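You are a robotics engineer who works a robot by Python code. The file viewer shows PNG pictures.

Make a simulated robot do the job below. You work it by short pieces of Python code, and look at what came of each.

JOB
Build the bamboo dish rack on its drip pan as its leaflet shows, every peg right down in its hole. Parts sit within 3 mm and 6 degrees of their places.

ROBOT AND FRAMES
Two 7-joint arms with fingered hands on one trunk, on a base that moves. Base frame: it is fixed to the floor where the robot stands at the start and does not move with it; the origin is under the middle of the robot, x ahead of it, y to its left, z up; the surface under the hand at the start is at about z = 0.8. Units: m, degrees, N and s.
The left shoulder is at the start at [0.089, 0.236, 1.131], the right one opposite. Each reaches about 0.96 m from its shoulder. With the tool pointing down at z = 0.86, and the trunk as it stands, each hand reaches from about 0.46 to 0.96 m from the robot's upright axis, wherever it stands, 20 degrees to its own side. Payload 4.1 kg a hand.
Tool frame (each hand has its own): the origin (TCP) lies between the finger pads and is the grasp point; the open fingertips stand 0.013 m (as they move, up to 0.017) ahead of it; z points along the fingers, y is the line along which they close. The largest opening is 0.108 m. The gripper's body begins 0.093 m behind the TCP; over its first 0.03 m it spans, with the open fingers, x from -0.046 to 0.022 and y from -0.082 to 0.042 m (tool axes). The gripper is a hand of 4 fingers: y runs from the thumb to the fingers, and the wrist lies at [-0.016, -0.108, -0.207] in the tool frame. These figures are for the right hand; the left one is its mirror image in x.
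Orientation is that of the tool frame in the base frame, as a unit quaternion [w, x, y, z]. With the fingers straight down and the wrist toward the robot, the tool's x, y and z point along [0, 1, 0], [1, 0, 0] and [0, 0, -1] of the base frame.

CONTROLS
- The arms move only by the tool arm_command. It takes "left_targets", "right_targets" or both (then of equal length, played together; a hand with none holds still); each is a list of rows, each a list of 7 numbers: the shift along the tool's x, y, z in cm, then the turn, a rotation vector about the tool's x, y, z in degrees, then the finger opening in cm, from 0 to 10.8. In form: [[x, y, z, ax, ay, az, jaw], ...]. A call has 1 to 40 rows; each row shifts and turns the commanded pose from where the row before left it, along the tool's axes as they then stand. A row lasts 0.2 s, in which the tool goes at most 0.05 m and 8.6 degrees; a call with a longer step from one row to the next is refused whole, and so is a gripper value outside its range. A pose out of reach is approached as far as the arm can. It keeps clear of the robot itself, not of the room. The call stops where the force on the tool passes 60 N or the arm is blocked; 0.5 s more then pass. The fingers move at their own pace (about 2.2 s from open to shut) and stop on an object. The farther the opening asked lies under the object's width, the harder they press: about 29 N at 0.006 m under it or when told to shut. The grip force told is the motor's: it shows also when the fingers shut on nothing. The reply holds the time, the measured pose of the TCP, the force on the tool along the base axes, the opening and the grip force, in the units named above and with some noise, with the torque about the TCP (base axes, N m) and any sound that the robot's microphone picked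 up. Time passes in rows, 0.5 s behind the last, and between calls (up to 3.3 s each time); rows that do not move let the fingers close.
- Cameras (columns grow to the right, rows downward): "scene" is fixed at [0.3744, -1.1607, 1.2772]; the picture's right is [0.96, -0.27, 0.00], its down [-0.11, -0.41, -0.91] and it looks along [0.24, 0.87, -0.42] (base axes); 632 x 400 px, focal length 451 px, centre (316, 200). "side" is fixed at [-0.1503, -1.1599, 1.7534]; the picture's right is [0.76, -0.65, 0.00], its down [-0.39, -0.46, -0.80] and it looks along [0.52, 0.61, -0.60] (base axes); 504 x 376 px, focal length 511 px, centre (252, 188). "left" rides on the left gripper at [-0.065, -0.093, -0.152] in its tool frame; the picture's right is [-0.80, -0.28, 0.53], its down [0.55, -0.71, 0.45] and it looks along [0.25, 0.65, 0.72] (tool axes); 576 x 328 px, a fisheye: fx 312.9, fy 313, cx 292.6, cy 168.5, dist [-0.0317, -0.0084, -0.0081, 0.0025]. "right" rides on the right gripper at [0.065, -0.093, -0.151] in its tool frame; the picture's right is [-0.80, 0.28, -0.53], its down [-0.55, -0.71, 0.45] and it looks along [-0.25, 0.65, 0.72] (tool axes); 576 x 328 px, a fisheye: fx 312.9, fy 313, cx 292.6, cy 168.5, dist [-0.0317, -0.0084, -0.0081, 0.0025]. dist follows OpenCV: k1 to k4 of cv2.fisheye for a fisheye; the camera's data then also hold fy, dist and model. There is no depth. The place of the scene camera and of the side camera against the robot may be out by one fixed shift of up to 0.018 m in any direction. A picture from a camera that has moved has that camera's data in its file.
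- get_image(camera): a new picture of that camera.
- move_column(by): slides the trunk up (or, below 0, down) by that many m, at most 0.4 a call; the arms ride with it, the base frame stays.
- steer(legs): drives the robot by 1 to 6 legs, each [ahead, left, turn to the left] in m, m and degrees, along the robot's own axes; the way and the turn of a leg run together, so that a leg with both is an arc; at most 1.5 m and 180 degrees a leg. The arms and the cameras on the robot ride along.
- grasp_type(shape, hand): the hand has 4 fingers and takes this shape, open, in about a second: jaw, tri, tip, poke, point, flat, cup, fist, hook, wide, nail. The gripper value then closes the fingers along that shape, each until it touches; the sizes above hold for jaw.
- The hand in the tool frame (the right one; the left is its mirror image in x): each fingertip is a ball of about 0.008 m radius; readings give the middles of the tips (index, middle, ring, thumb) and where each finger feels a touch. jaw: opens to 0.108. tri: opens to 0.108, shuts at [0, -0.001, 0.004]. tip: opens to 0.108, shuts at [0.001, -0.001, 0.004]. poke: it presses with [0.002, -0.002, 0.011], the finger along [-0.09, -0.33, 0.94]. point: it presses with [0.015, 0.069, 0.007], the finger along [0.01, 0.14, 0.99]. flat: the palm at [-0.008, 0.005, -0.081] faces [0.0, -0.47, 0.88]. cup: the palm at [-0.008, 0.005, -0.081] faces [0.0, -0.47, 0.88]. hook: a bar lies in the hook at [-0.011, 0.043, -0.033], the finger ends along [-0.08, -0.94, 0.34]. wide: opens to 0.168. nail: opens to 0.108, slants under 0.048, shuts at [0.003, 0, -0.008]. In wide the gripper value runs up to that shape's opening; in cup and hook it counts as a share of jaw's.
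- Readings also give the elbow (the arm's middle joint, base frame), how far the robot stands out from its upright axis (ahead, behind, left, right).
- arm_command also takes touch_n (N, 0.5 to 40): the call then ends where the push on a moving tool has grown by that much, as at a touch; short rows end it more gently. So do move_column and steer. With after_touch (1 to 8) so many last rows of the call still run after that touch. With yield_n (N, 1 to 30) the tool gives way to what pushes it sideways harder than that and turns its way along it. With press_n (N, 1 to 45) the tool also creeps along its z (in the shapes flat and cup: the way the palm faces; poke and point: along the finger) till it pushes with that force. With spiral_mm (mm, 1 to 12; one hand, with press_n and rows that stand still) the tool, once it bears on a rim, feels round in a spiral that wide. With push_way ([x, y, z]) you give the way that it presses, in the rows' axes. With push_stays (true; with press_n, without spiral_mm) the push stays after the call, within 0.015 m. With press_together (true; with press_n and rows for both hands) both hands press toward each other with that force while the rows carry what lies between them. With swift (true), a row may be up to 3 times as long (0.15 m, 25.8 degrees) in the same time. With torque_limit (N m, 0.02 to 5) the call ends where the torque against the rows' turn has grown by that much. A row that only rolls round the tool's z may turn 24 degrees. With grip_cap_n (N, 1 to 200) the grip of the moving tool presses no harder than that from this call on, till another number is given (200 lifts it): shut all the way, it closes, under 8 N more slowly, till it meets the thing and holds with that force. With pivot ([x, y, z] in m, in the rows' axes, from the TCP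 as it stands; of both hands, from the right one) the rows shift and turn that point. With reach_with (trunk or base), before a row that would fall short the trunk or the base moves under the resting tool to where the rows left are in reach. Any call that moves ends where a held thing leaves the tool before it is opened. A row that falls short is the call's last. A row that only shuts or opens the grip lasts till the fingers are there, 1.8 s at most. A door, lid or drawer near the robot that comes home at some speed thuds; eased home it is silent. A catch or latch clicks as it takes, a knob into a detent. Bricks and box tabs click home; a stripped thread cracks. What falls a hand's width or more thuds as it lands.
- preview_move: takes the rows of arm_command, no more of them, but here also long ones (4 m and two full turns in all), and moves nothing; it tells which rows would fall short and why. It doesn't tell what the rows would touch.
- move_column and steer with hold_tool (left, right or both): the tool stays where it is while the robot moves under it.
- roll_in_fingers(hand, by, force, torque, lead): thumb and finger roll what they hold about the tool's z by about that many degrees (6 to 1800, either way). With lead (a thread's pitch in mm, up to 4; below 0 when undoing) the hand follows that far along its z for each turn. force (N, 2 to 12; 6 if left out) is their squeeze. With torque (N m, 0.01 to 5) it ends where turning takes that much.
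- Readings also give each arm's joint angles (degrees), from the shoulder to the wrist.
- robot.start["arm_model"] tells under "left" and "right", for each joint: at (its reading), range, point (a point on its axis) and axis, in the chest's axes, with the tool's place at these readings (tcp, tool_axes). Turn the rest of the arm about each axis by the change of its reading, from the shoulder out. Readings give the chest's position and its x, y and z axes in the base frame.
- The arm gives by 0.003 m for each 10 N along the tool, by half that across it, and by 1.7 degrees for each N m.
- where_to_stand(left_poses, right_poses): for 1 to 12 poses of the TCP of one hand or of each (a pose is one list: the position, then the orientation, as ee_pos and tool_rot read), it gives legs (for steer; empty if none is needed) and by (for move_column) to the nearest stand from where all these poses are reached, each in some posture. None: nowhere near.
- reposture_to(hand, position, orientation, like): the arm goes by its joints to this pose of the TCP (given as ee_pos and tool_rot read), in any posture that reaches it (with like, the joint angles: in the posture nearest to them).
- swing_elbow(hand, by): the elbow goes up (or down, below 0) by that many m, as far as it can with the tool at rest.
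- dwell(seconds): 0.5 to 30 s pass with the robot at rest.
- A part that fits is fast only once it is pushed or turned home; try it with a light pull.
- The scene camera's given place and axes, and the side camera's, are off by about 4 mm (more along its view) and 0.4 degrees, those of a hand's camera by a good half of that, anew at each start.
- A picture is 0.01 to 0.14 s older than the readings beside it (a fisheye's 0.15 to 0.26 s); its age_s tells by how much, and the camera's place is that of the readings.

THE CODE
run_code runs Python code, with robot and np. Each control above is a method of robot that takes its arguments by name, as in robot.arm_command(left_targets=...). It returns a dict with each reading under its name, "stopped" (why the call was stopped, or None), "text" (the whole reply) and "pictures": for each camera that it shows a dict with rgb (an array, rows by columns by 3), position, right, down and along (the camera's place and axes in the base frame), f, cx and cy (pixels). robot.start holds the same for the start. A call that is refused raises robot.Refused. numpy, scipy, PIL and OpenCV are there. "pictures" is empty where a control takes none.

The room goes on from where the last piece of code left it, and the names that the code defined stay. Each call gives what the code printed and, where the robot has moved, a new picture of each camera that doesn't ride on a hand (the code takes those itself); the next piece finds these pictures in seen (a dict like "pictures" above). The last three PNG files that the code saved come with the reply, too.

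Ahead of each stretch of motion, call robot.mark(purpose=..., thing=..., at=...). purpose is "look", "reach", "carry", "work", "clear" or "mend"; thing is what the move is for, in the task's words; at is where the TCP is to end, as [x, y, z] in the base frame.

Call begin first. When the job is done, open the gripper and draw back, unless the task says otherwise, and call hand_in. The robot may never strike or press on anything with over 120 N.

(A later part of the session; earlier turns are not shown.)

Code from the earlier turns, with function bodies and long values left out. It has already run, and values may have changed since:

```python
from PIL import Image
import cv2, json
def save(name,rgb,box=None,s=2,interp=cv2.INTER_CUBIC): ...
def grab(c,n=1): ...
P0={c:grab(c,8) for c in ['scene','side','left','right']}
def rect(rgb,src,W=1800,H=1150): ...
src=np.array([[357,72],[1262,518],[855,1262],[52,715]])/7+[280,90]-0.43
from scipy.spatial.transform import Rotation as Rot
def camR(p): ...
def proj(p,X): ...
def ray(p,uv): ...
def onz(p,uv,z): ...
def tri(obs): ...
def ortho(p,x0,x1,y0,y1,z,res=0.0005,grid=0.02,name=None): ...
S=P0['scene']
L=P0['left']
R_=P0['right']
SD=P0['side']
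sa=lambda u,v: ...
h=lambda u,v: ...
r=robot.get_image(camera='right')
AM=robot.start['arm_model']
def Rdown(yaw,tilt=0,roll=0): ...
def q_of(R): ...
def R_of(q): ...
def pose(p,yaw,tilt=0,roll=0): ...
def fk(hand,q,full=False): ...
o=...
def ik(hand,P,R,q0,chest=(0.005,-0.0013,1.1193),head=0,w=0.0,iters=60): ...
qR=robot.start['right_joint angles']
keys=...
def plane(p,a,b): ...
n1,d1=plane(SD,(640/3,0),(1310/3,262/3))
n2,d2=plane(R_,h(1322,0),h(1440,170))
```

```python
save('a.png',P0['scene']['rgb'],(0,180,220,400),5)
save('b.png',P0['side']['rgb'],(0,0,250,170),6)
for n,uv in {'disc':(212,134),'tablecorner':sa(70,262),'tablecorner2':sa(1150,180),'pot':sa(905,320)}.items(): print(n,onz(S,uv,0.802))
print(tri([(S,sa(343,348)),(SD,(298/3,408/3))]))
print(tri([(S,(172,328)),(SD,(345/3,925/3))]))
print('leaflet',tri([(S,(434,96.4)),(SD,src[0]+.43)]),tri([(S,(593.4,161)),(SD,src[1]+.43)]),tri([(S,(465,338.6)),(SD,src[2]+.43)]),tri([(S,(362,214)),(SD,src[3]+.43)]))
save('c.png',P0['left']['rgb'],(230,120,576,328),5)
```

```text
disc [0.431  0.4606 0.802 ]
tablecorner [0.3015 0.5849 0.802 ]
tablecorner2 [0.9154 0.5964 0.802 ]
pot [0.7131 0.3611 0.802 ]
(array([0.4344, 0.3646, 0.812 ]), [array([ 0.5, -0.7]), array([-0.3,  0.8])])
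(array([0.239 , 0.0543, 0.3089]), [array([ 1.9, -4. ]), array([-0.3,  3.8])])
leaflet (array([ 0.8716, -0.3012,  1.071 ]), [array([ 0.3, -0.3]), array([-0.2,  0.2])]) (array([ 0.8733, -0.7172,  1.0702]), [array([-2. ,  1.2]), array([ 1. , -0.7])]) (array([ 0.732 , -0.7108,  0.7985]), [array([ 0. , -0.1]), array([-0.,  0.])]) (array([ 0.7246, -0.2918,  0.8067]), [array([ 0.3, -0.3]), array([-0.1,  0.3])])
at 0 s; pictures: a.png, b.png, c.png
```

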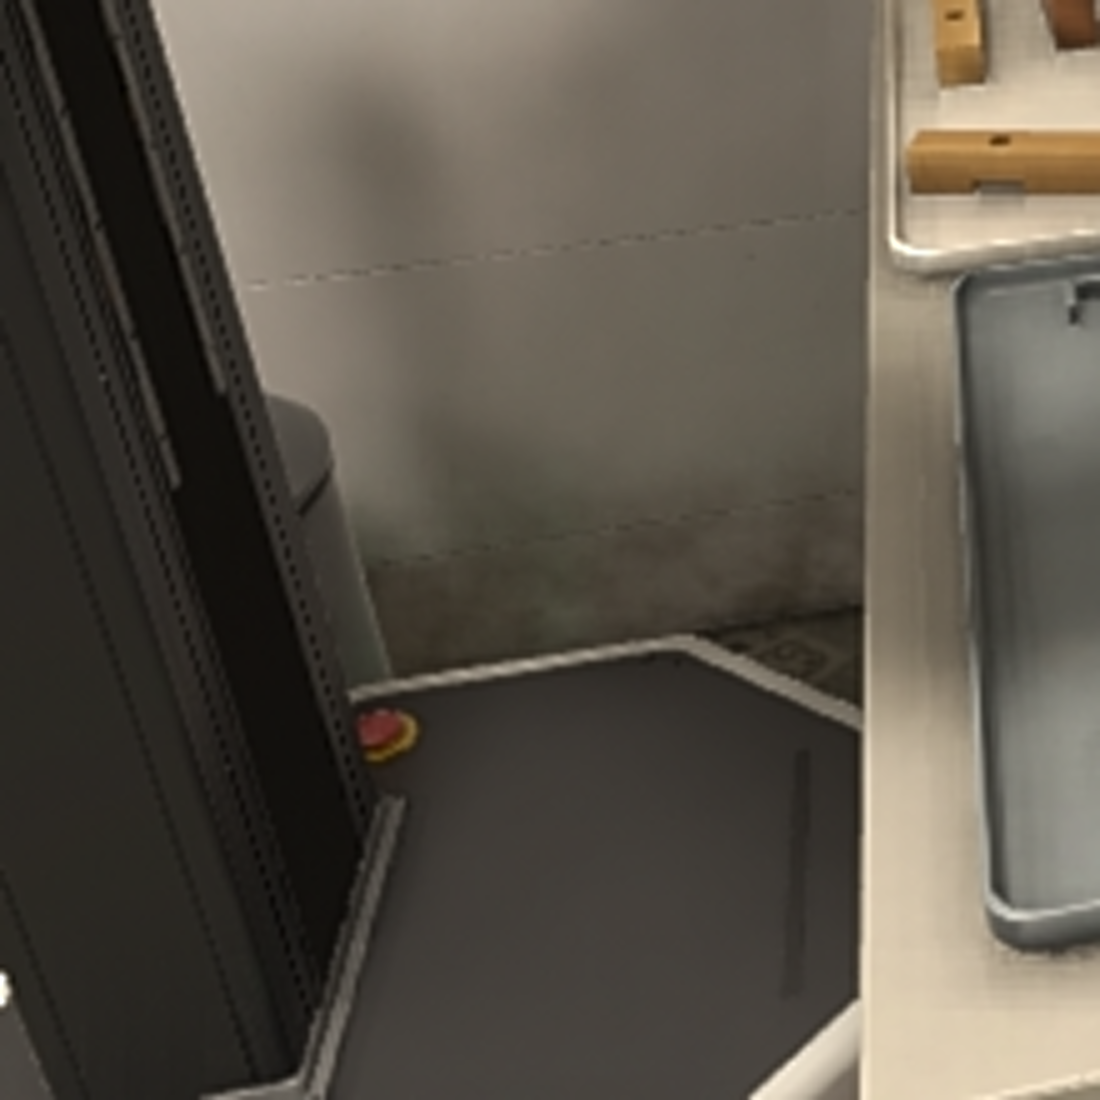

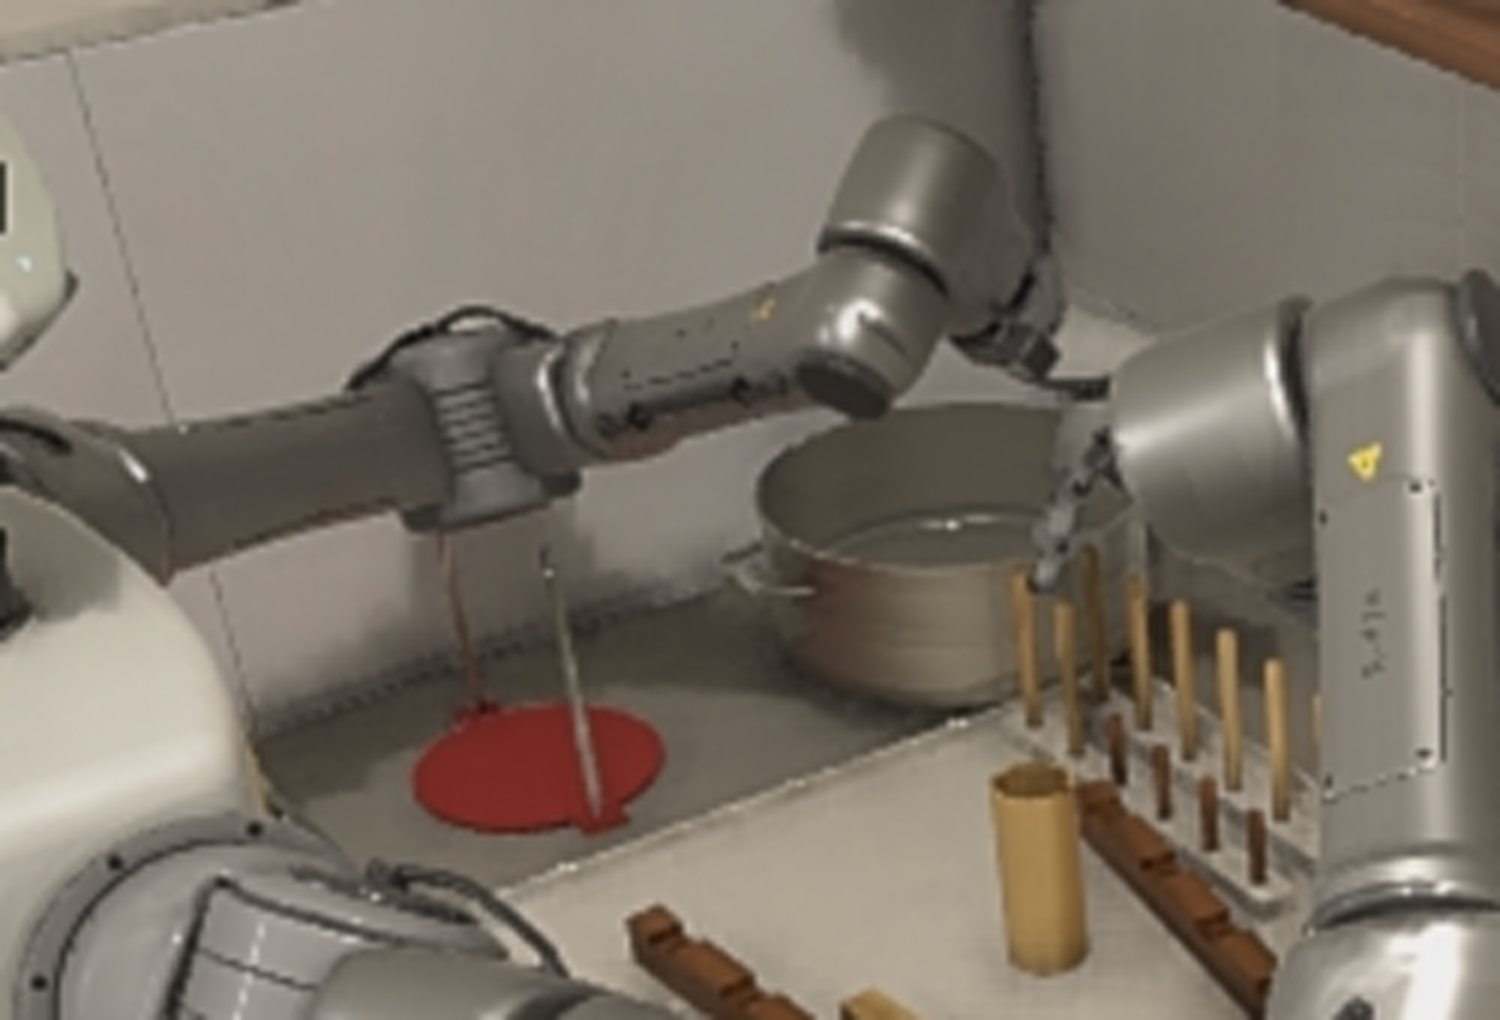

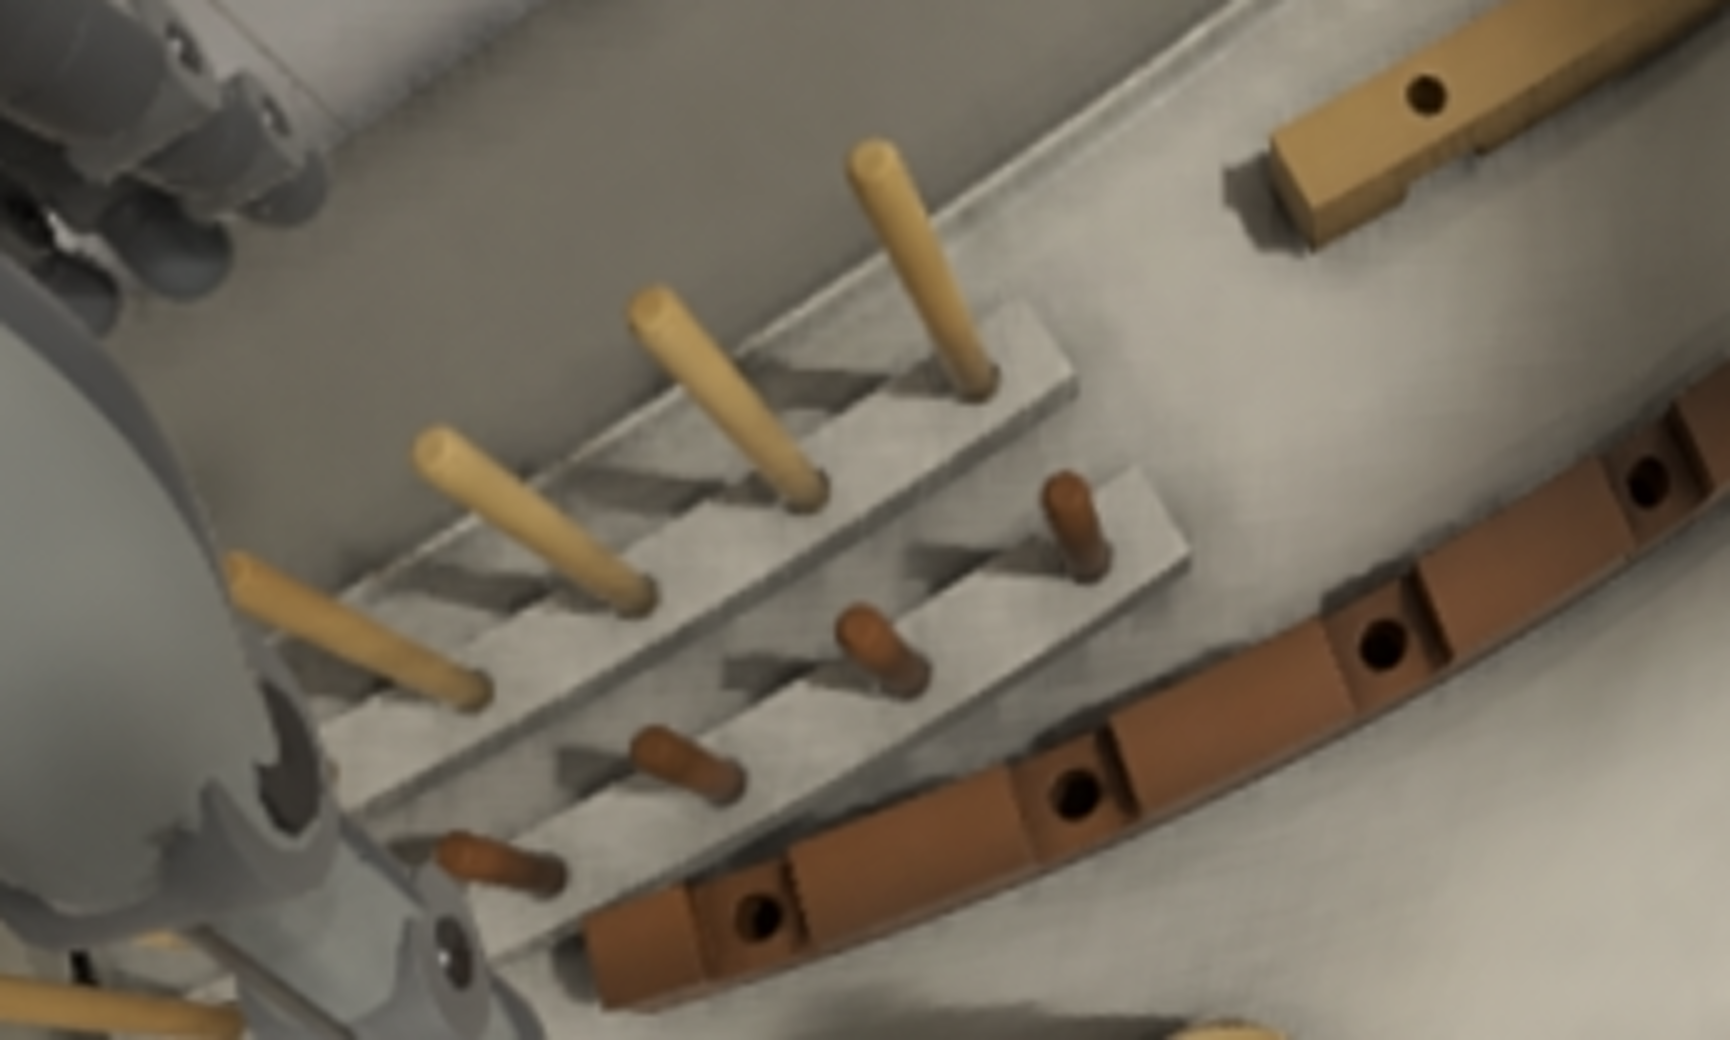

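```python
from scipy import ndimage as ndi, signal
def sample(p,P,gray=True):
    uv=proj(p,P)-0.5
    im=np.float32(p['rgb'])
    if gray: im=im@np.float32([.5,.4,.1])
    sh=uv.shape[:-1]; uv=uv.reshape(-1,uv.shape[-2] if uv.ndim>2 else 1,2)
    o=cv2.remap(im,np.float32(uv[...,0]),np.float32(uv[...,1]),cv2.INTER_CUBIC)
    return o.reshape(sh) if gray else o.reshape(sh+(3,))
def find_hole(p,X,search=0.005,rad=0.0047,ring=0.0075):
    res=0.0002;n=int((search+ring)/res)+1
    g=np.arange(-n,n+1)*res;A,B=np.meshgrid(g,g,indexing='ij')
    im=sample(p,np.stack([X[0]+A,X[1]+B,X[2]+0*A],-1))
    m=int(ring/res);gg=np.arange(-m,m+1)*res;rr=np.hypot(*np.meshgrid(gg,gg))
    d=np.clip((rad-rr)/0.0008+.5,0,1);o=np.clip((ring-rr)/0.0008,0,1)*(1-d)
    so=signal.fftconvolve(im,o/o.sum(),'valid');sd=signal.fftconvolve(im,d/d.sum(),'valid')
    sc=so-sd
    i,j=np.unravel_index(sc.argmax(),sc.shape);c=(sc.shape[0]-1)/2
    edge=min(i,j,sc.shape[0]-1-i,sc.shape[0]-1-j)==0
    di=dj=0
    if not edge:
        di=.5*(sc[i-1,j]-sc[i+1,j])/(sc[i-1,j]-2*sc[i,j]+sc[i+1,j]);dj=.5*(sc[i,j-1]-sc[i,j+1])/(sc[i,j-1]-2*sc[i,j]+sc[i,j+1])
    Y=np.array([X[0]+(i+di-c)*res,X[1]+(j+dj-c)*res,X[2]])
    return proj(p,Y),(0 if edge else sc[i,j]/so[i,j]),Y
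# parts: centre x,y, angle of long axis (deg), z of the hole mouths
parts={'A':[.347,.027,90.,.829],'B':[.4535,-.035,95.5,.829],'C':[.4377,-.2327,-16.5,.829],'D':[.705,-.156,81,.829],'F':[.6305,.036,81.3,.828],'N':[.397,.09,93.5,.828]}
def holes(k,v=None):
    v=parts[k] if v is None else v
    s=np.array([-.105,-.035,.035,.105]) if k in 'FN' else np.array([-.075,0,.075])
    a=np.radians(v[2]);return np.stack([v[0]+s*np.cos(a),v[1]+s*np.sin(a),v[3]+0*s],-1)
def inimg(p,X,m=6):
    uv=proj(p,X);H,W=p['rgb'].shape[:2]
    return m<uv[0]<W-m and m<uv[1]<H-m and ((X-p['position'])@p['along'])>0.02
for c in P0:
    for k in parts:
        for i,X in enumerate(holes(k)):
            if inimg(P0[c],X):
                uv,s,Y=find_hole(P0[c],X,0.007)
                if s>0.15: print(c,k,i,np.round(uv,1),'%.2f'%s,np.round((Y-X)*1000,1))
a=ortho(S,0.33,0.63,-0.72,-0.29,0.809,res=0.0003,grid=0.02,name='a.png');
a=ortho(SD,0.33,0.63,-0.72,-0.29,0.809,res=0.0003,grid=0.02,name='b.png');
a=ortho(L,0.58,0.77,-0.2,0.22,0.828,res=0.00025,grid=0.02,name='c.png');
```

```text
scene A 1 [190.4 172.6] 0.28 [ 1.7 -6.7  0. ]
scene B 0 [237.7 186.5] 0.28 [0.2 1.  0. ]
scene B 1 [231.4 176. ] 0.25 [-0.8  1.1  0. ]
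scene B 2 [225.9 166.6] 0.26 [-1.2  1.4  0. ]
scene C 0 [200.  208.2] 0.37 [-1.1  1.2  0. ]
scene C 1 [233.2 208.5] 0.36 [-0.8  0.9  0. ]
scene C 2 [266.9 208.8] 0.39 [0.1 0.6 0. ]
scene D 0 [341.4 195.4] 0.26 [0.9 1.5 0. ]
scene D 1 [336.7 183.3] 0.35 [1.2 1.2 0. ]
scene D 2 [332.5 172.5] 0.28 [1.2 1.3 0. ]
scene F 3 [286.5 149.5] 0.16 [-7.1  3.9  0. ]
side B 1 [165.3 180.8] 0.26 [6.2 6.1 0. ]
side B 2 [150.2 170.8] 0.28 [5.8 6.7 0. ]
side C 0 [173.2 223.4] 0.20 [3.3 0.4 0. ]
side C 1 [198.6 216.6] 0.18 [1.2 0.1 0. ]
side D 0 [266.5 180.6] 0.26 [3.3 2.1 0. ]
left D 1 [559.  113.1] 0.61 [-3.   2.4  0. ]
left D 2 [515.4 139.1] 0.69 [-2.5  1.6  0. ]
left F 0 [559.6 216.8] 0.77 [-2.3  1.8  0. ]
left F 1 [506.6 249.2] 0.83 [-2.1  1.3  0. ]
left F 2 [445.3 279.2] 0.77 [-1.9  0.6  0. ]
left F 3 [382.  303.6] 0.65 [-1.5 -0.1  0. ]
right B 0 [ 36.7 238.7] 0.53 [ 1.2 -0.6  0. ]
right C 1 [102.9 311. ] 0.71 [ 0.5 -0.2  0. ]
right C 2 [141.3 274.1] 0.63 [ 0.  -0.6  0. ]
right D 0 [188.7 162.4] 0.54 [ 0.3 -0.5  0. ]
right D 1 [154.6 130.8] 0.53 [ 0.5 -0.8  0. ]
right D 2 [124.4 101.3] 0.41 [ 1.1 -1.4  0. ]
right F 0 [ 77.4 138.3] 0.42 [1.1 0.1 0. ]
right F 1 [ 53.6 110.1] 0.46 [ 1.1 -1.1  0. ]
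right F 2 [34.5 84.8] 0.42 [ 1.5 -1.3  0. ]
right F 3 [19.4 63. ] 0.34 [ 1.8 -1.   0. ]
at 0 s; pictures: a.png, b.png, c.png
```

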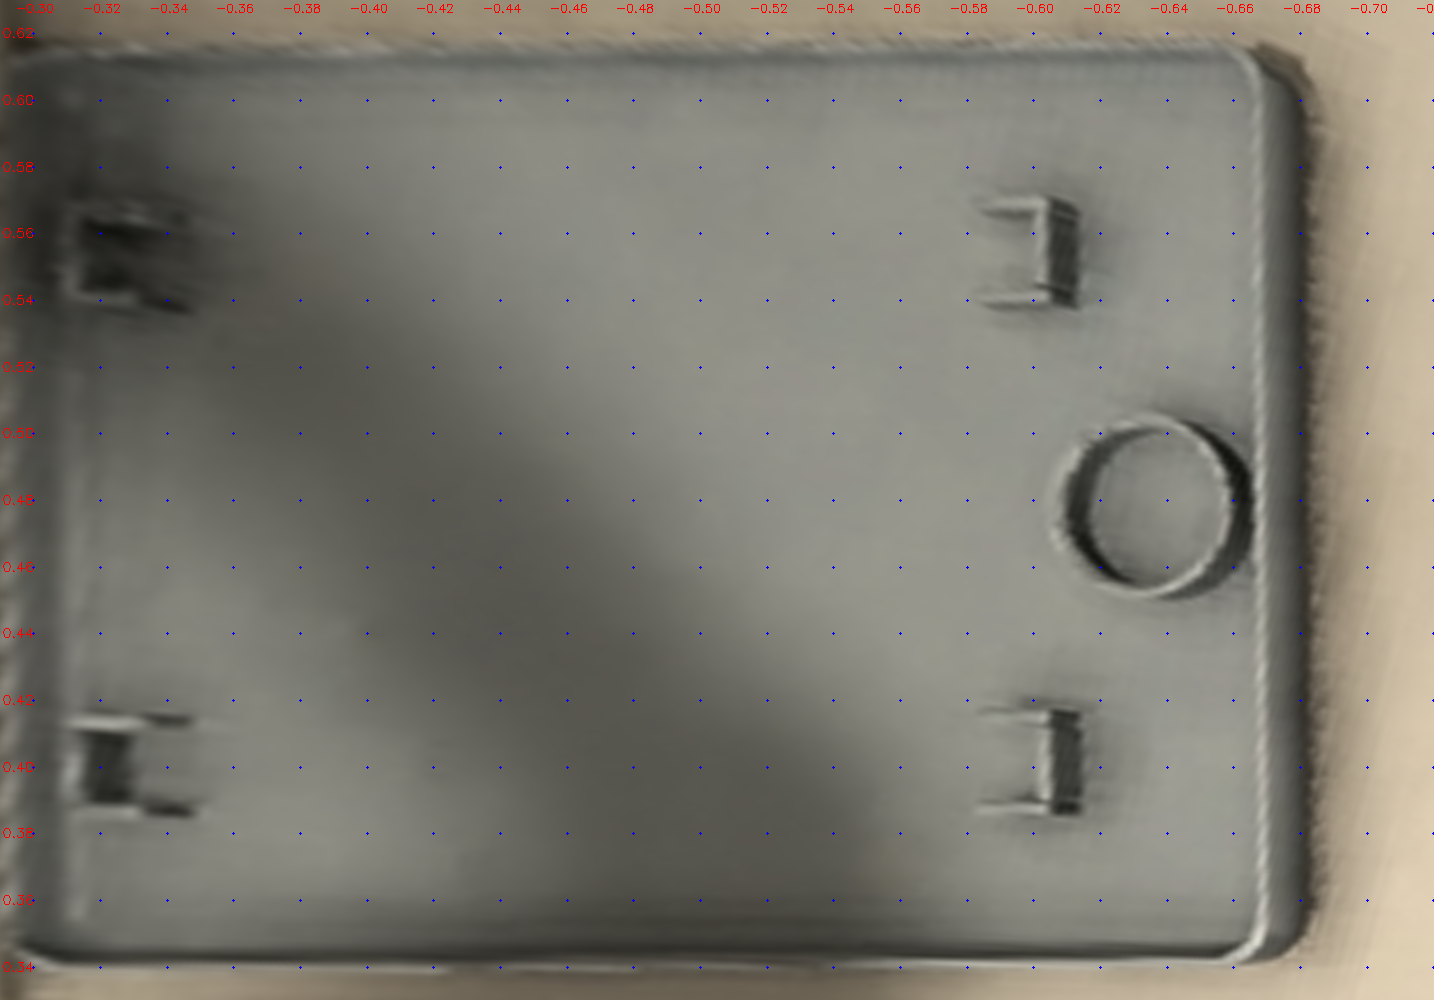

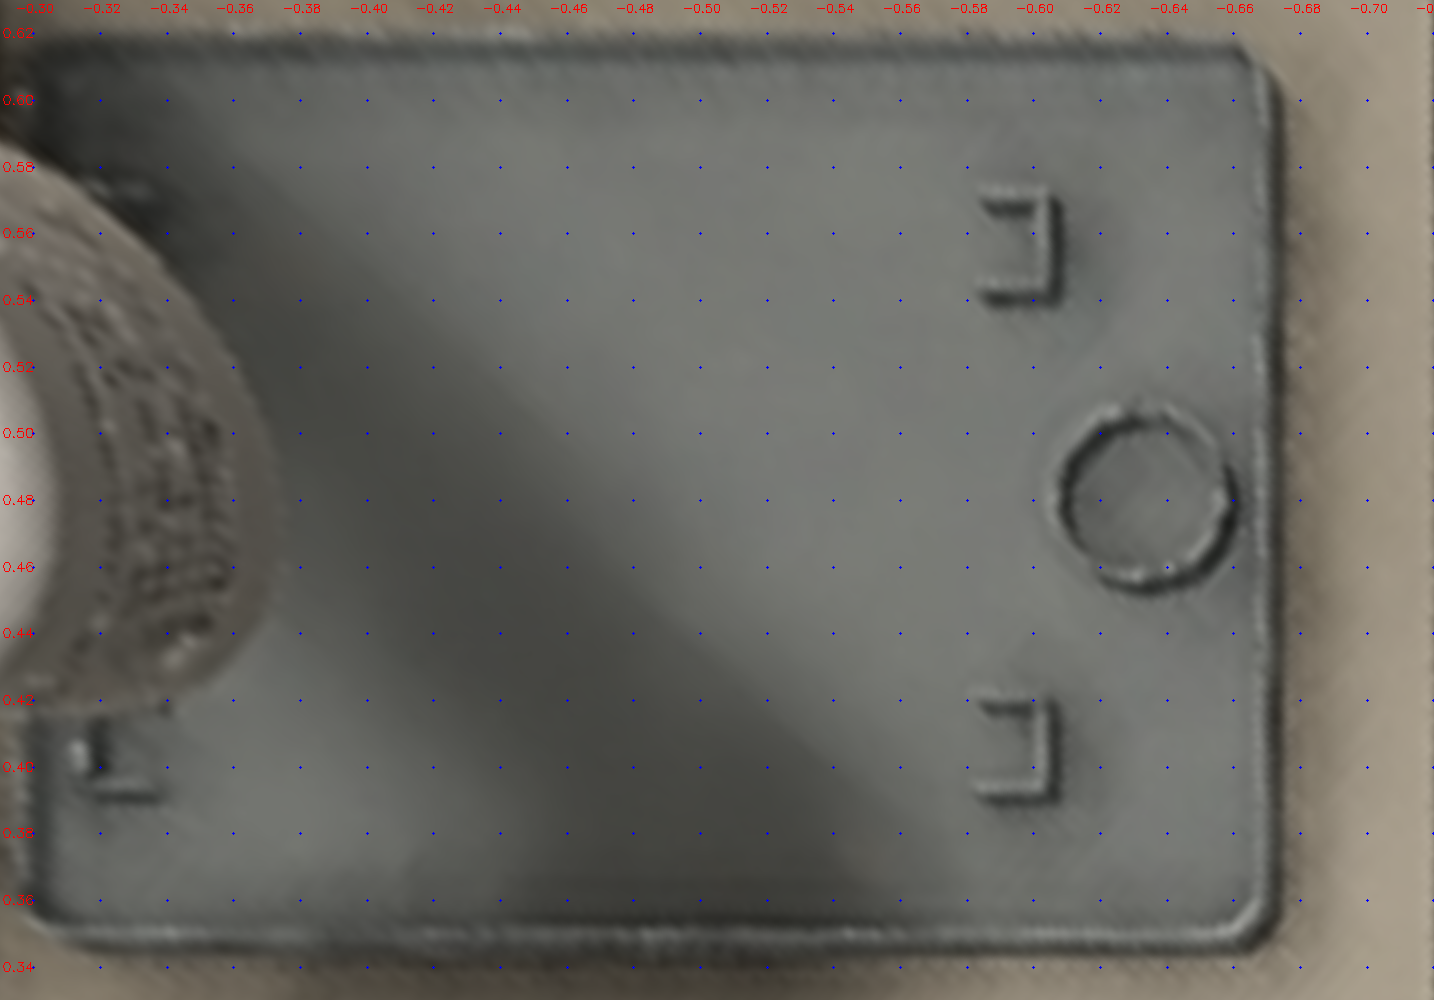

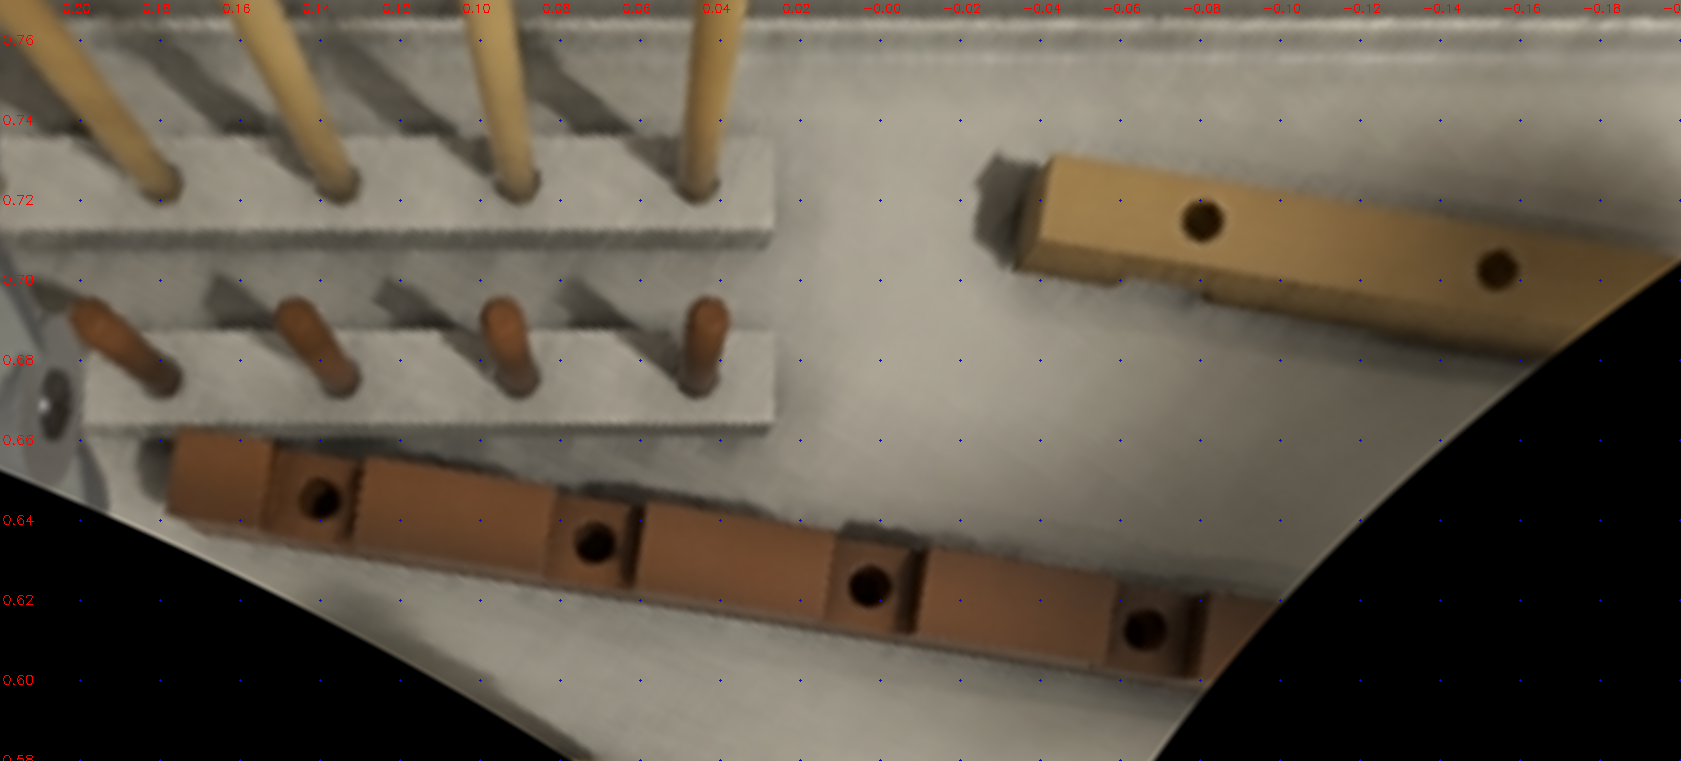

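```python
chest=np.array(robot.start['chest position']);qL=np.array(robot.start['left_joint angles'])
qp=np.array([68,38,8,100,45,-45,66.])
for t in np.linspace(0,1,6):
    P,RR,pts,_=fk('left',qL+(qp-qL)*t,True);print(np.round(P+chest,3),'z',np.round(RR[:,2],2),'y',np.round(RR[:,1],2),'elbow',np.round(pts[3]+chest,3),'wrist',np.round(pts[5]+chest,3))
# ---- motion helpers
CMD={'p':np.array(robot.start['right_ee_pos']),'R':Rdown(0),'g':10.8}
LAST=dict(robot.start)
def rows_from(poses,start=None):
    p,R=(CMD['p'],CMD['R']) if start is None else start
    rows=[]
    for P,RR,g in poses:
        d=R.T@(np.array(P)-p)*100;a=Rot.from_matrix(R.T@RR).as_rotvec(degrees=True)
        rows.append([float(x) for x in d]+[float(x) for x in a]+[float(g)]);p,R=np.array(P),RR
    return rows
def plan(wps,vmax=0.042,amax=0.014,wmax=7.5,blend=0.04,vend=None):
    # wps: list of (pos,R,jaw); corners rounded; returns poses per row
    W=[(CMD['p'],CMD['R'],CMD['g'])]+[(np.array(a,float),b,c) for a,b,c in wps]
    k=vmax/wmax
    Ls=[max(np.linalg.norm(W[i+1][0]-W[i][0]),k*np.degrees(Rot.from_matrix(W[i][1].T@W[i+1][1]).magnitude()),1e-5) for i in range(len(W)-1)]
    def at(i,t):
        a,b=W[i],W[i+1];return (a[0]+(b[0]-a[0])*t,a[1]@Rot.from_rotvec(t*Rot.from_matrix(a[1].T@b[1]).as_rotvec()).as_matrix(),a[2]+(b[2]-a[2])*t)
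    def mix(a,b,t): return (a[0]+(b[0]-a[0])*t,a[1]@Rot.from_rotvec(t*Rot.from_matrix(a[1].T@b[1]).as_rotvec()).as_matrix(),a[2]+(b[2]-a[2])*t)
    bl=blend if hasattr(blend,'__len__') else [blend]*len(Ls)
    D=[W[0]];t0=0
    for i in range(len(Ls)):
        if i<len(Ls)-1:
            b=min(bl[i],Ls[i]*(0.5 if i>0 else .8),Ls[i+1]*(0.5 if i+2<len(Ls) else .8));t1=1-b/Ls[i]
        else: t1=1
        for t in np.linspace(t0,t1,30)[1:]: D.append(at(i,t))
        if i<len(Ls)-1:
            A=at(i,t1);t0=b/Ls[i+1];B=at(i+1,t0)
            for t in np.linspace(0,1,20)[1:]: D.append(mix(mix(A,W[i+1],t),mix(W[i+1],B,t),t))
    s=np.r_[0,np.cumsum([max(np.linalg.norm(D[i+1][0]-D[i][0]),k*np.degrees(Rot.from_matrix(D[i][1].T@D[i+1][1]).magnitude()),1e-9) for i in range(len(D)-1)])]
    for n in range(1,200):
        v=np.minimum(np.minimum(amax*(np.arange(n)+.7),amax*(np.arange(n)[::-1]+.7)),vmax)
        if v.sum()>=s[-1]: break
    ss=np.cumsum(v)/v.sum()*s[-1];out=[]
    for x in ss:
        i=min(np.searchsorted(s,x),len(s)-1);i=max(i,1);out.append(mix(D[i-1],D[i],np.clip((x-s[i-1])/(s[i]-s[i-1]),0,1)))
    out[-1]=W[-1];return out
def show(r,keys=('right_ee_pos','right_contact_force','right_wrist_torque','right_gripper_width','right_finger_force','right_joint angles','right_elbow')):
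    print('t',r.get('time'),'stopped:',r['stopped'],'|',' '.join('%s=%s'%(k[6:],r[k]) for k in keys if k in r))
    ex=[l for l in r['text'].split('\n') if not l.startswith(('left_','right_','time','trunk travel','robot x','stands out','chest'))]
    if ex: print('   ',ex)
def sync(r=None):
    r=LAST if r is None else r
    CMD['p']=np.array(r['right_ee_pos']);CMD['R']=R_of(r['right_tool_rot'])
def run(poses,quiet=False,**kw):
    global LAST
    r=robot.arm_command(right_targets=rows_from(poses),**kw);LAST=r
    CMD['p'],CMD['R'],CMD['g']=np.array(poses[-1][0]),poses[-1][1],poses[-1][2]
    if not quiet:
        show(r);print('    err mm',np.round((np.array(r['right_ee_pos'])-CMD['p'])*1000,1),'deg',np.round(Rot.from_matrix(R_of(r['right_tool_rot'])@CMD['R'].T).as_rotvec(degrees=True),2))
    return r
def prev(poses):
    o=robot.preview_move(right_targets=rows_from(poses)[:40]);print(len(poses),'rows:',o['text']);return o
pl=plan([([.61,-.03,.95],Rdown(-8.7),4.0)]);prev(pl)
```

```text
[0.672 0.13  0.999] z [ 0.01 -0.   -1.  ] y [ 1.   -0.    0.01] elbow [0.419 0.411 1.04 ] wrist [0.562 0.147 1.205]
[0.711 0.108 1.092] z [ 0.18 -0.29 -0.94] y [ 0.98 -0.01  0.18] elbow [0.423 0.407 1.048] wrist [0.569 0.183 1.262]
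[0.735 0.108 1.199] z [ 0.33 -0.54 -0.78] y [0.93 0.04 0.37] elbow [0.427 0.405 1.056] wrist [0.569 0.228 1.312]
[0.742 0.134 1.312] z [ 0.45 -0.72 -0.53] y [0.84 0.14 0.53] elbow [0.429 0.403 1.063] wrist [0.564 0.28  1.353]
[0.731 0.189 1.42 ] z [ 0.52 -0.83 -0.22] y [0.71 0.28 0.64] elbow [0.431 0.401 1.07 ] wrist [0.554 0.337 1.383]
[0.701 0.268 1.511] z [ 0.53 -0.84  0.12] y [0.56 0.45 0.69] elbow [0.433 0.4   1.076] wrist [0.541 0.398 1.4  ]
11 rows: every row is in reach
right fingertips at the last pose, as now bent (base frame): [[0.671, -0.03, 0.946], [0.669, -0.049, 0.946], [0.666, -0.066, 0.95], [0.548, -0.027, 0.948]]
at 0 s; pictures: scene, side
```

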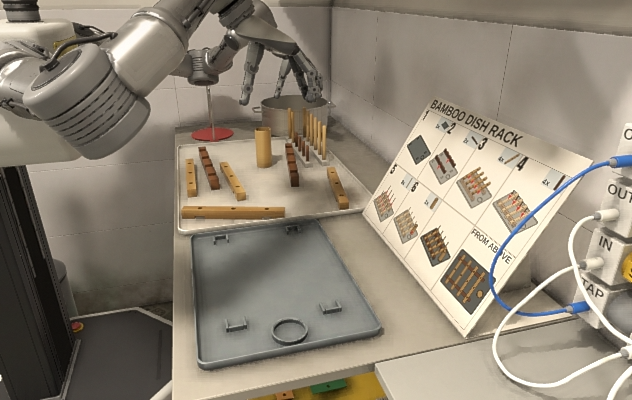

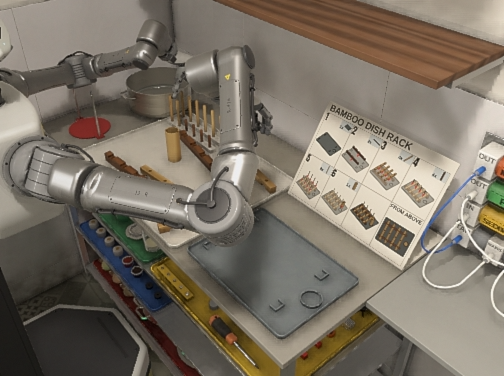

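```python
def xz(p,uv):
    d=ray(p,uv);n=np.array([d[2],-d[0]]);return n,n@p['position'][[0,2]]
for a in [(640/3,0),(1310/3,262/3)]:
  for b in [h(1322,0),h(1440,170)]:
    n1,d1=xz(SD,a);n2,d2=xz(R_,b);print(np.linalg.solve([n1,n2],[d1,d2]))
tipsL=np.array(robot.start['left_fingertips'])
for qp in [np.array([72,38,0,132,45,-80,66.]),np.array([72,38,5,130,30,-70,40.]),np.array([72,38,5,130,60,-70,66.])]:
  print(qp)
  for t in np.linspace(0,1,6):
    P,RR,pts,_=fk('left',qL+(qp-qL)*t,True);print(np.round(P+chest,3),'maxx %.3f'%((tipsL@RR.T+P+chest)[:,0].max()),'z',np.round(RR[:,2],2),'y',np.round(RR[:,1],2),'elbow',np.round(pts[3]+chest,3),'wrist',np.round(pts[5]+chest,3))
```

```text
[0.741  1.2932]
[0.7266 1.3006]
[0.7433 1.2936]
[0.7288 1.3011]
[ 72.  38.   0. 132.  45. -80.  66.]
[0.672 0.13  0.999] maxx 0.734 z [ 0.01 -0.   -1.  ] y [ 1.   -0.    0.01] elbow [0.419 0.411 1.04 ] wrist [0.562 0.147 1.205]
[0.673 0.1   1.088] maxx 0.735 z [ 0.16 -0.19 -0.97] y [ 0.98 -0.06  0.18] elbow [0.425 0.406 1.052] wrist [0.534 0.161 1.266]
[0.659 0.083 1.181] maxx 0.721 z [ 0.3  -0.36 -0.88] y [ 0.93 -0.09  0.36] elbow [0.43  0.401 1.065] wrist [0.499 0.183 1.319]
[0.631 0.078 1.273] maxx 0.691 z [ 0.42 -0.53 -0.74] y [ 0.84 -0.09  0.53] elbow [0.435 0.396 1.076] wrist [0.459 0.21  1.362]
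[0.589 0.087 1.36 ] maxx 0.646 z [ 0.5  -0.66 -0.56] y [ 0.72 -0.05  0.69] elbow [0.438 0.392 1.088] wrist [0.416 0.241 1.394]
[0.535 0.109 1.437] maxx 0.587 z [ 0.54 -0.76 -0.35] y [0.57 0.02 0.82] elbow [0.441 0.388 1.099] wrist [0.371 0.275 1.414]
[ 72.  38.   5. 130.  30. -70.  40.]
[0.672 0.13  0.999] maxx 0.734 z [ 0.01 -0.   -1.  ] y [ 1.   -0.    0.01] elbow [0.419 0.411 1.04 ] wrist [0.562 0.147 1.205]
[0.683 0.106 1.105] maxx 0.746 z [ 0.24 -0.16 -0.96] y [ 0.96 -0.11  0.26] elbow [0.425 0.406 1.053] wrist [0.532 0.167 1.273]
[0.675 0.1   1.216] maxx 0.734 z [ 0.45 -0.31 -0.84] y [ 0.84 -0.16  0.52] elbow [0.43  0.401 1.065] wrist [0.495 0.195 1.33 ]
[0.647 0.112 1.326] maxx 0.698 z [ 0.64 -0.42 -0.64] y [ 0.65 -0.15  0.75] elbow [0.434 0.397 1.077] wrist [0.451 0.23  1.375]
[0.6   0.144 1.427] maxx 0.637 z [ 0.78 -0.5  -0.38] y [ 0.4  -0.08  0.91] elbow [0.438 0.394 1.089] wrist [0.404 0.27  1.405]
[0.535 0.192 1.511] maxx 0.556 z [ 0.85 -0.51 -0.09] y [0.11 0.01 0.99] elbow [0.44  0.391 1.1  ] wrist [0.355 0.311 1.42 ]
[ 72.  38.   5. 130.  60. -70.  66.]
[0.672 0.13  0.999] maxx 0.734 z [ 0.01 -0.   -1.  ] y [ 1.   -0.    0.01] elbow [0.419 0.411 1.04 ] wrist [0.562 0.147 1.205]
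[0.67  0.091 1.091] maxx 0.733 z [ 0.13 -0.23 -0.96] y [ 0.98 -0.09  0.16] elbow [0.425 0.406 1.053] wrist [0.538 0.165 1.269]
[0.651 0.066 1.189] maxx 0.715 z [ 0.24 -0.45 -0.86] y [ 0.93 -0.15  0.33] elbow [0.43  0.401 1.065] wrist [0.506 0.19  1.324]
[0.614 0.057 1.288] maxx 0.678 z [ 0.3  -0.65 -0.7 ] y [ 0.84 -0.17  0.51] elbow [0.434 0.397 1.077] wrist [0.468 0.221 1.37 ]
[0.561 0.066 1.381] maxx 0.622 z [ 0.32 -0.8  -0.5 ] y [ 0.72 -0.14  0.68] elbow [0.438 0.394 1.089] wrist [0.427 0.257 1.403]
[0.495 0.092 1.461] maxx 0.550 z [ 0.3  -0.91 -0.29] y [ 0.56 -0.08  0.82] elbow [0.44  0.391 1.1  ] wrist [0.385 0.295 1.424]
at 0 s; pictures: none, as the robot has not moved
```

```python
qp=np.array([75,37,8,136,52,-82,70.])
for t in np.linspace(0,1,6):
    P,RR,pts,_=fk('left',qL+(qp-qL)*t,True);print(np.round(P+chest,3),'maxx %.3f'%((tipsL@RR.T+P+chest)[:,0].max()),'elbow',np.round(pts[3]+chest,3),'wrist',np.round(pts[5]+chest,3))
Rc=np.array(robot.start['chest axes']).T
P,RR=fk('left',qp);P=Rc@P+chest;RR=Rc@RR
u,s_,vt=np.linalg.svd(RR);RR=u@vt
robot.mark(purpose='clear',thing='left hand, out of the way over the parts tray',at=[float(x) for x in P])
r=robot.reposture_to(hand='left',position=[float(x) for x in P],orientation=q_of(RR),like=[float(x) for x in qp]);LAST=r
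print(r['text'])
```

```text
[0.672 0.13  0.999] maxx 0.734 elbow [0.419 0.411 1.04 ] wrist [0.562 0.147 1.205]
[0.666 0.095 1.102] maxx 0.729 elbow [0.427 0.404 1.056] wrist [0.527 0.163 1.278]
[0.641 0.076 1.208] maxx 0.704 elbow [0.433 0.397 1.072] wrist [0.483 0.189 1.339]
[0.599 0.074 1.309] maxx 0.660 elbow [0.439 0.391 1.087] wrist [0.434 0.222 1.385]
[0.54  0.088 1.399] maxx 0.598 elbow [0.443 0.386 1.102] wrist [0.381 0.26  1.414]
[0.468 0.118 1.472] maxx 0.521 elbow [0.446 0.381 1.116] wrist [0.328 0.299 1.427]
time: 1.6
left_ee_pos: [0.6978, 0.1366, 1.2277]
left_tool_rot: [0.369, 0.65, 0.663, 0.046]
left_contact_force: [-1.1, -2.0, -6.0]
left_wrist_torque: [0.0, -0.34, 0.13]
left_gripper_width: 0.1079
left_finger_force: 0.1
left_shape: jaw
left_fingertips: [[-0.0093, 0.0605, 0.004], [0.0097, 0.0619, 0.004], [0.0275, 0.0612, -0.0004], [0.0066, -0.0618, 0.0013]]
left_joint angles: [74.4, 63.7, -46.9, 122.7, 36.0, -68.1, 92.6]
left_elbow: [0.3651, 0.5005, 1.1592]
right_ee_pos: [0.5278, -0.311, 1.0857]
right_tool_rot: [-0.001, 0.707, 0.707, 0.0]
right_contact_force: [-0.1, 0.4, 0.3]
right_wrist_torque: [0.04, 0.02, -0.05]
right_gripper_width: 0.1078
right_finger_force: 0.1
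right_shape: jaw
right_fingertips: [[0.0089, 0.0601, 0.004], [-0.01, 0.0618, 0.0041], [-0.0276, 0.062, -0.0007], [-0.0074, -0.0611, 0.0018]]
right_joint angles: [55.5, 80.3, -18.4, 115.9, -101.5, 94.1, -135.9]
right_elbow: [0.2543, -0.582, 1.1527]
trunk travel left (down, up): [-0.627, 0.313]
robot x, y, heading: [0.0014, -0.0024, 0.0]
stands out: [0.764, 0.289, 0.575, 0.661]
chest position: [0.005, -0.001, 1.1198]
chest axes: [[1.0, 0.0002, -0.0041], [-0.0002, 1.0, 0.0006], [0.0041, -0.0006, 1.0]]
stops so far: 1, the hardest at 78 N
stopped (left hand): the force on the tool passed its limit at 78 N (the readings are from after the stop); the commanded pose is now the measured one
at 2 s; hardest force stop 78 N; pictures: scene, side
```

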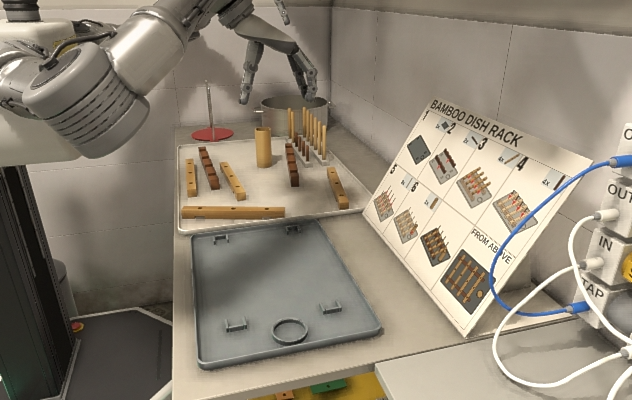

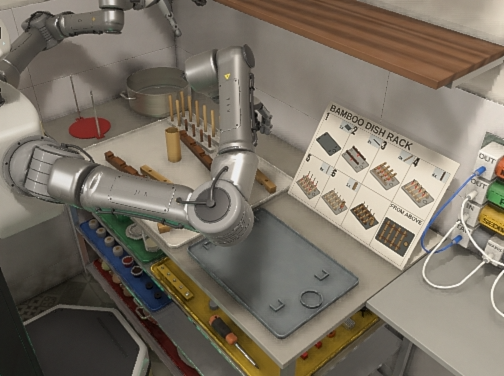

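```python
P1={c:grab(c,3) for c in ['scene','side','left']}
save('a.png',P1['side']['rgb'],(0,0,300,170),5)
save('b.png',P1['left']['rgb'],None,2.5)
Pl=np.array(LAST['left_ee_pos']);Rl=R_of(LAST['left_tool_rot']);print(Rl, tipsL@Rl.T+Pl)
print((np.array([[0,.04,-.09],[0,.075,-.04],[0,.078,-.02]])@Rl.T+Pl))
```

```text
[[ 0.1169  0.8277  0.5489]
 [ 0.8955  0.1511 -0.4186]
 [-0.4293  0.5405 -0.7235]] [[0.749  0.1357 1.2615]
 [0.7517 0.1529 1.2546]
 [0.7514 0.1706 1.2493]
 [0.6481 0.1326 1.1905]]
[[0.6815 0.1803 1.3144]
 [0.7379 0.1647 1.2972]
 [0.7514 0.1568 1.2843]]
at 2 s; pictures: a.png, b.png
```

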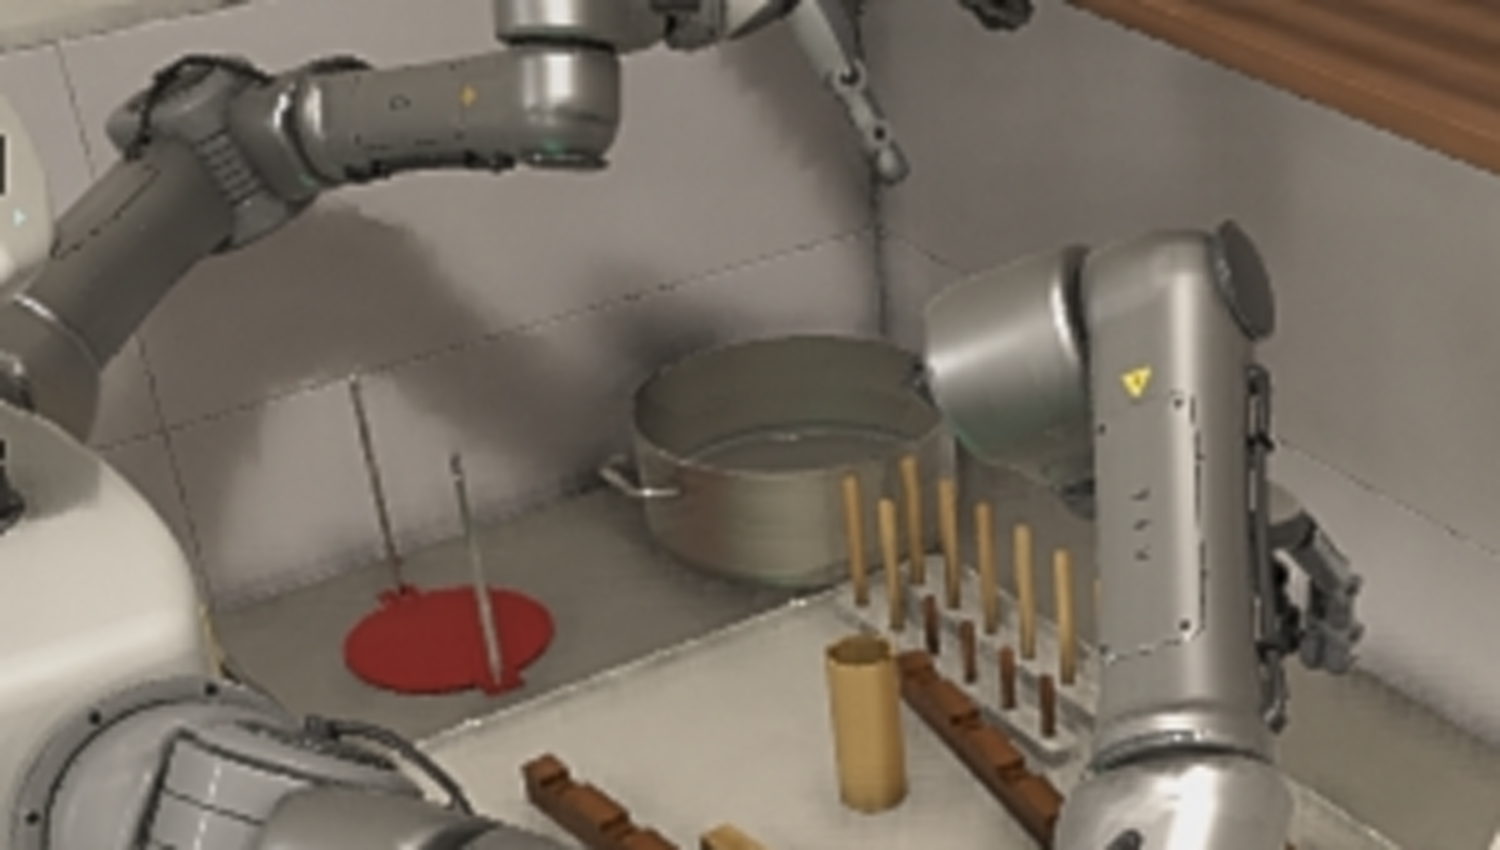

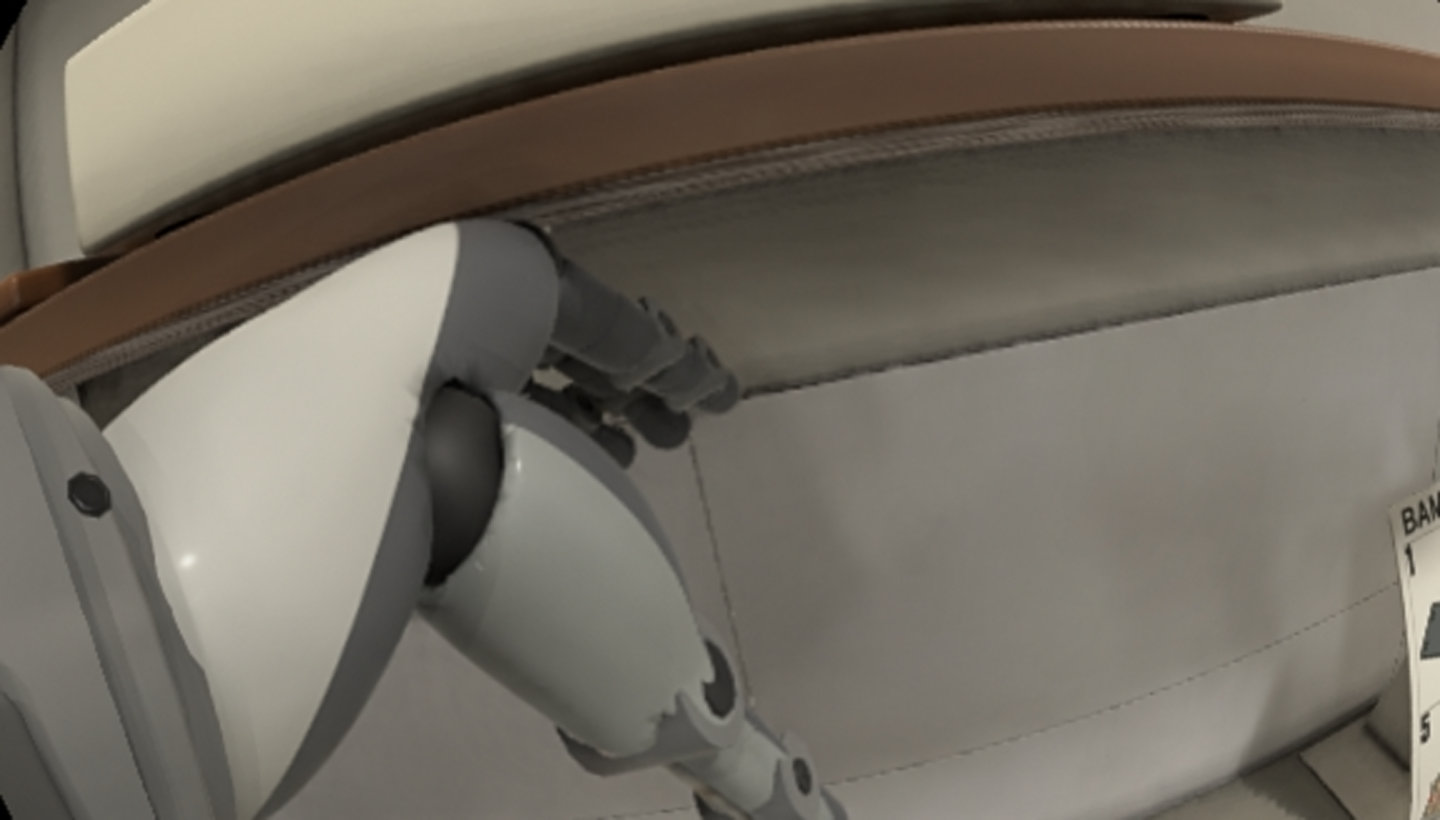

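```python
def lrows(P0_,R0_,P1_,R1_,n,g=10.8):
    w=np.sin(np.pi*(np.arange(n)+.5)/n)+.3;ts=np.cumsum(w)/w.sum();rv=Rot.from_matrix(R0_.T@R1_).as_rotvec()
    return rows_from([(P0_+(P1_-P0_)*t,R0_@Rot.from_rotvec(rv*t).as_matrix(),g) for t in ts],start=(P0_,R0_))
def showl(r): print(r['stopped'],[ (k,r[k]) for k in ('left_ee_pos','left_contact_force','left_joint angles','left_elbow','stands out')])
P1_=Pl+[-0.015,-0.012,-0.02]
robot.mark(purpose='mend',thing='left hand, off the shelf edge',at=[float(x) for x in P1_])
r=robot.arm_command(left_targets=lrows(Pl,Rl,P1_,Rl,3),touch_n=15);LAST=r;showl(r)
if r['stands out'][2]<0.585:
    r=robot.swing_elbow(hand='left',by=-0.09);LAST=r;showl(r)
```

```text
None [('left_ee_pos', [0.6816, 0.1261, 1.2106]), ('left_contact_force', [0.5, 0.5, 0.1]), ('left_joint angles', [73.4, 63.4, -48.1, 126.4, 33.7, -70.5, 95.5]), ('left_elbow', [0.3665, 0.4994, 1.1555]), ('stands out', [0.747, 0.289, 0.575, 0.661])]
None [('left_ee_pos', [0.6803, 0.126, 1.2102]), ('left_contact_force', [0.1, 0.7, 0.4]), ('left_joint angles', [64.2, 50.0, -30.8, 125.6, 31.7, -82.0, 81.3]), ('left_elbow', [0.3996, 0.4564, 1.0737]), ('stands out', [0.746, 0.289, 0.537, 0.661])]
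at 5 s; pictures: scene, side
```

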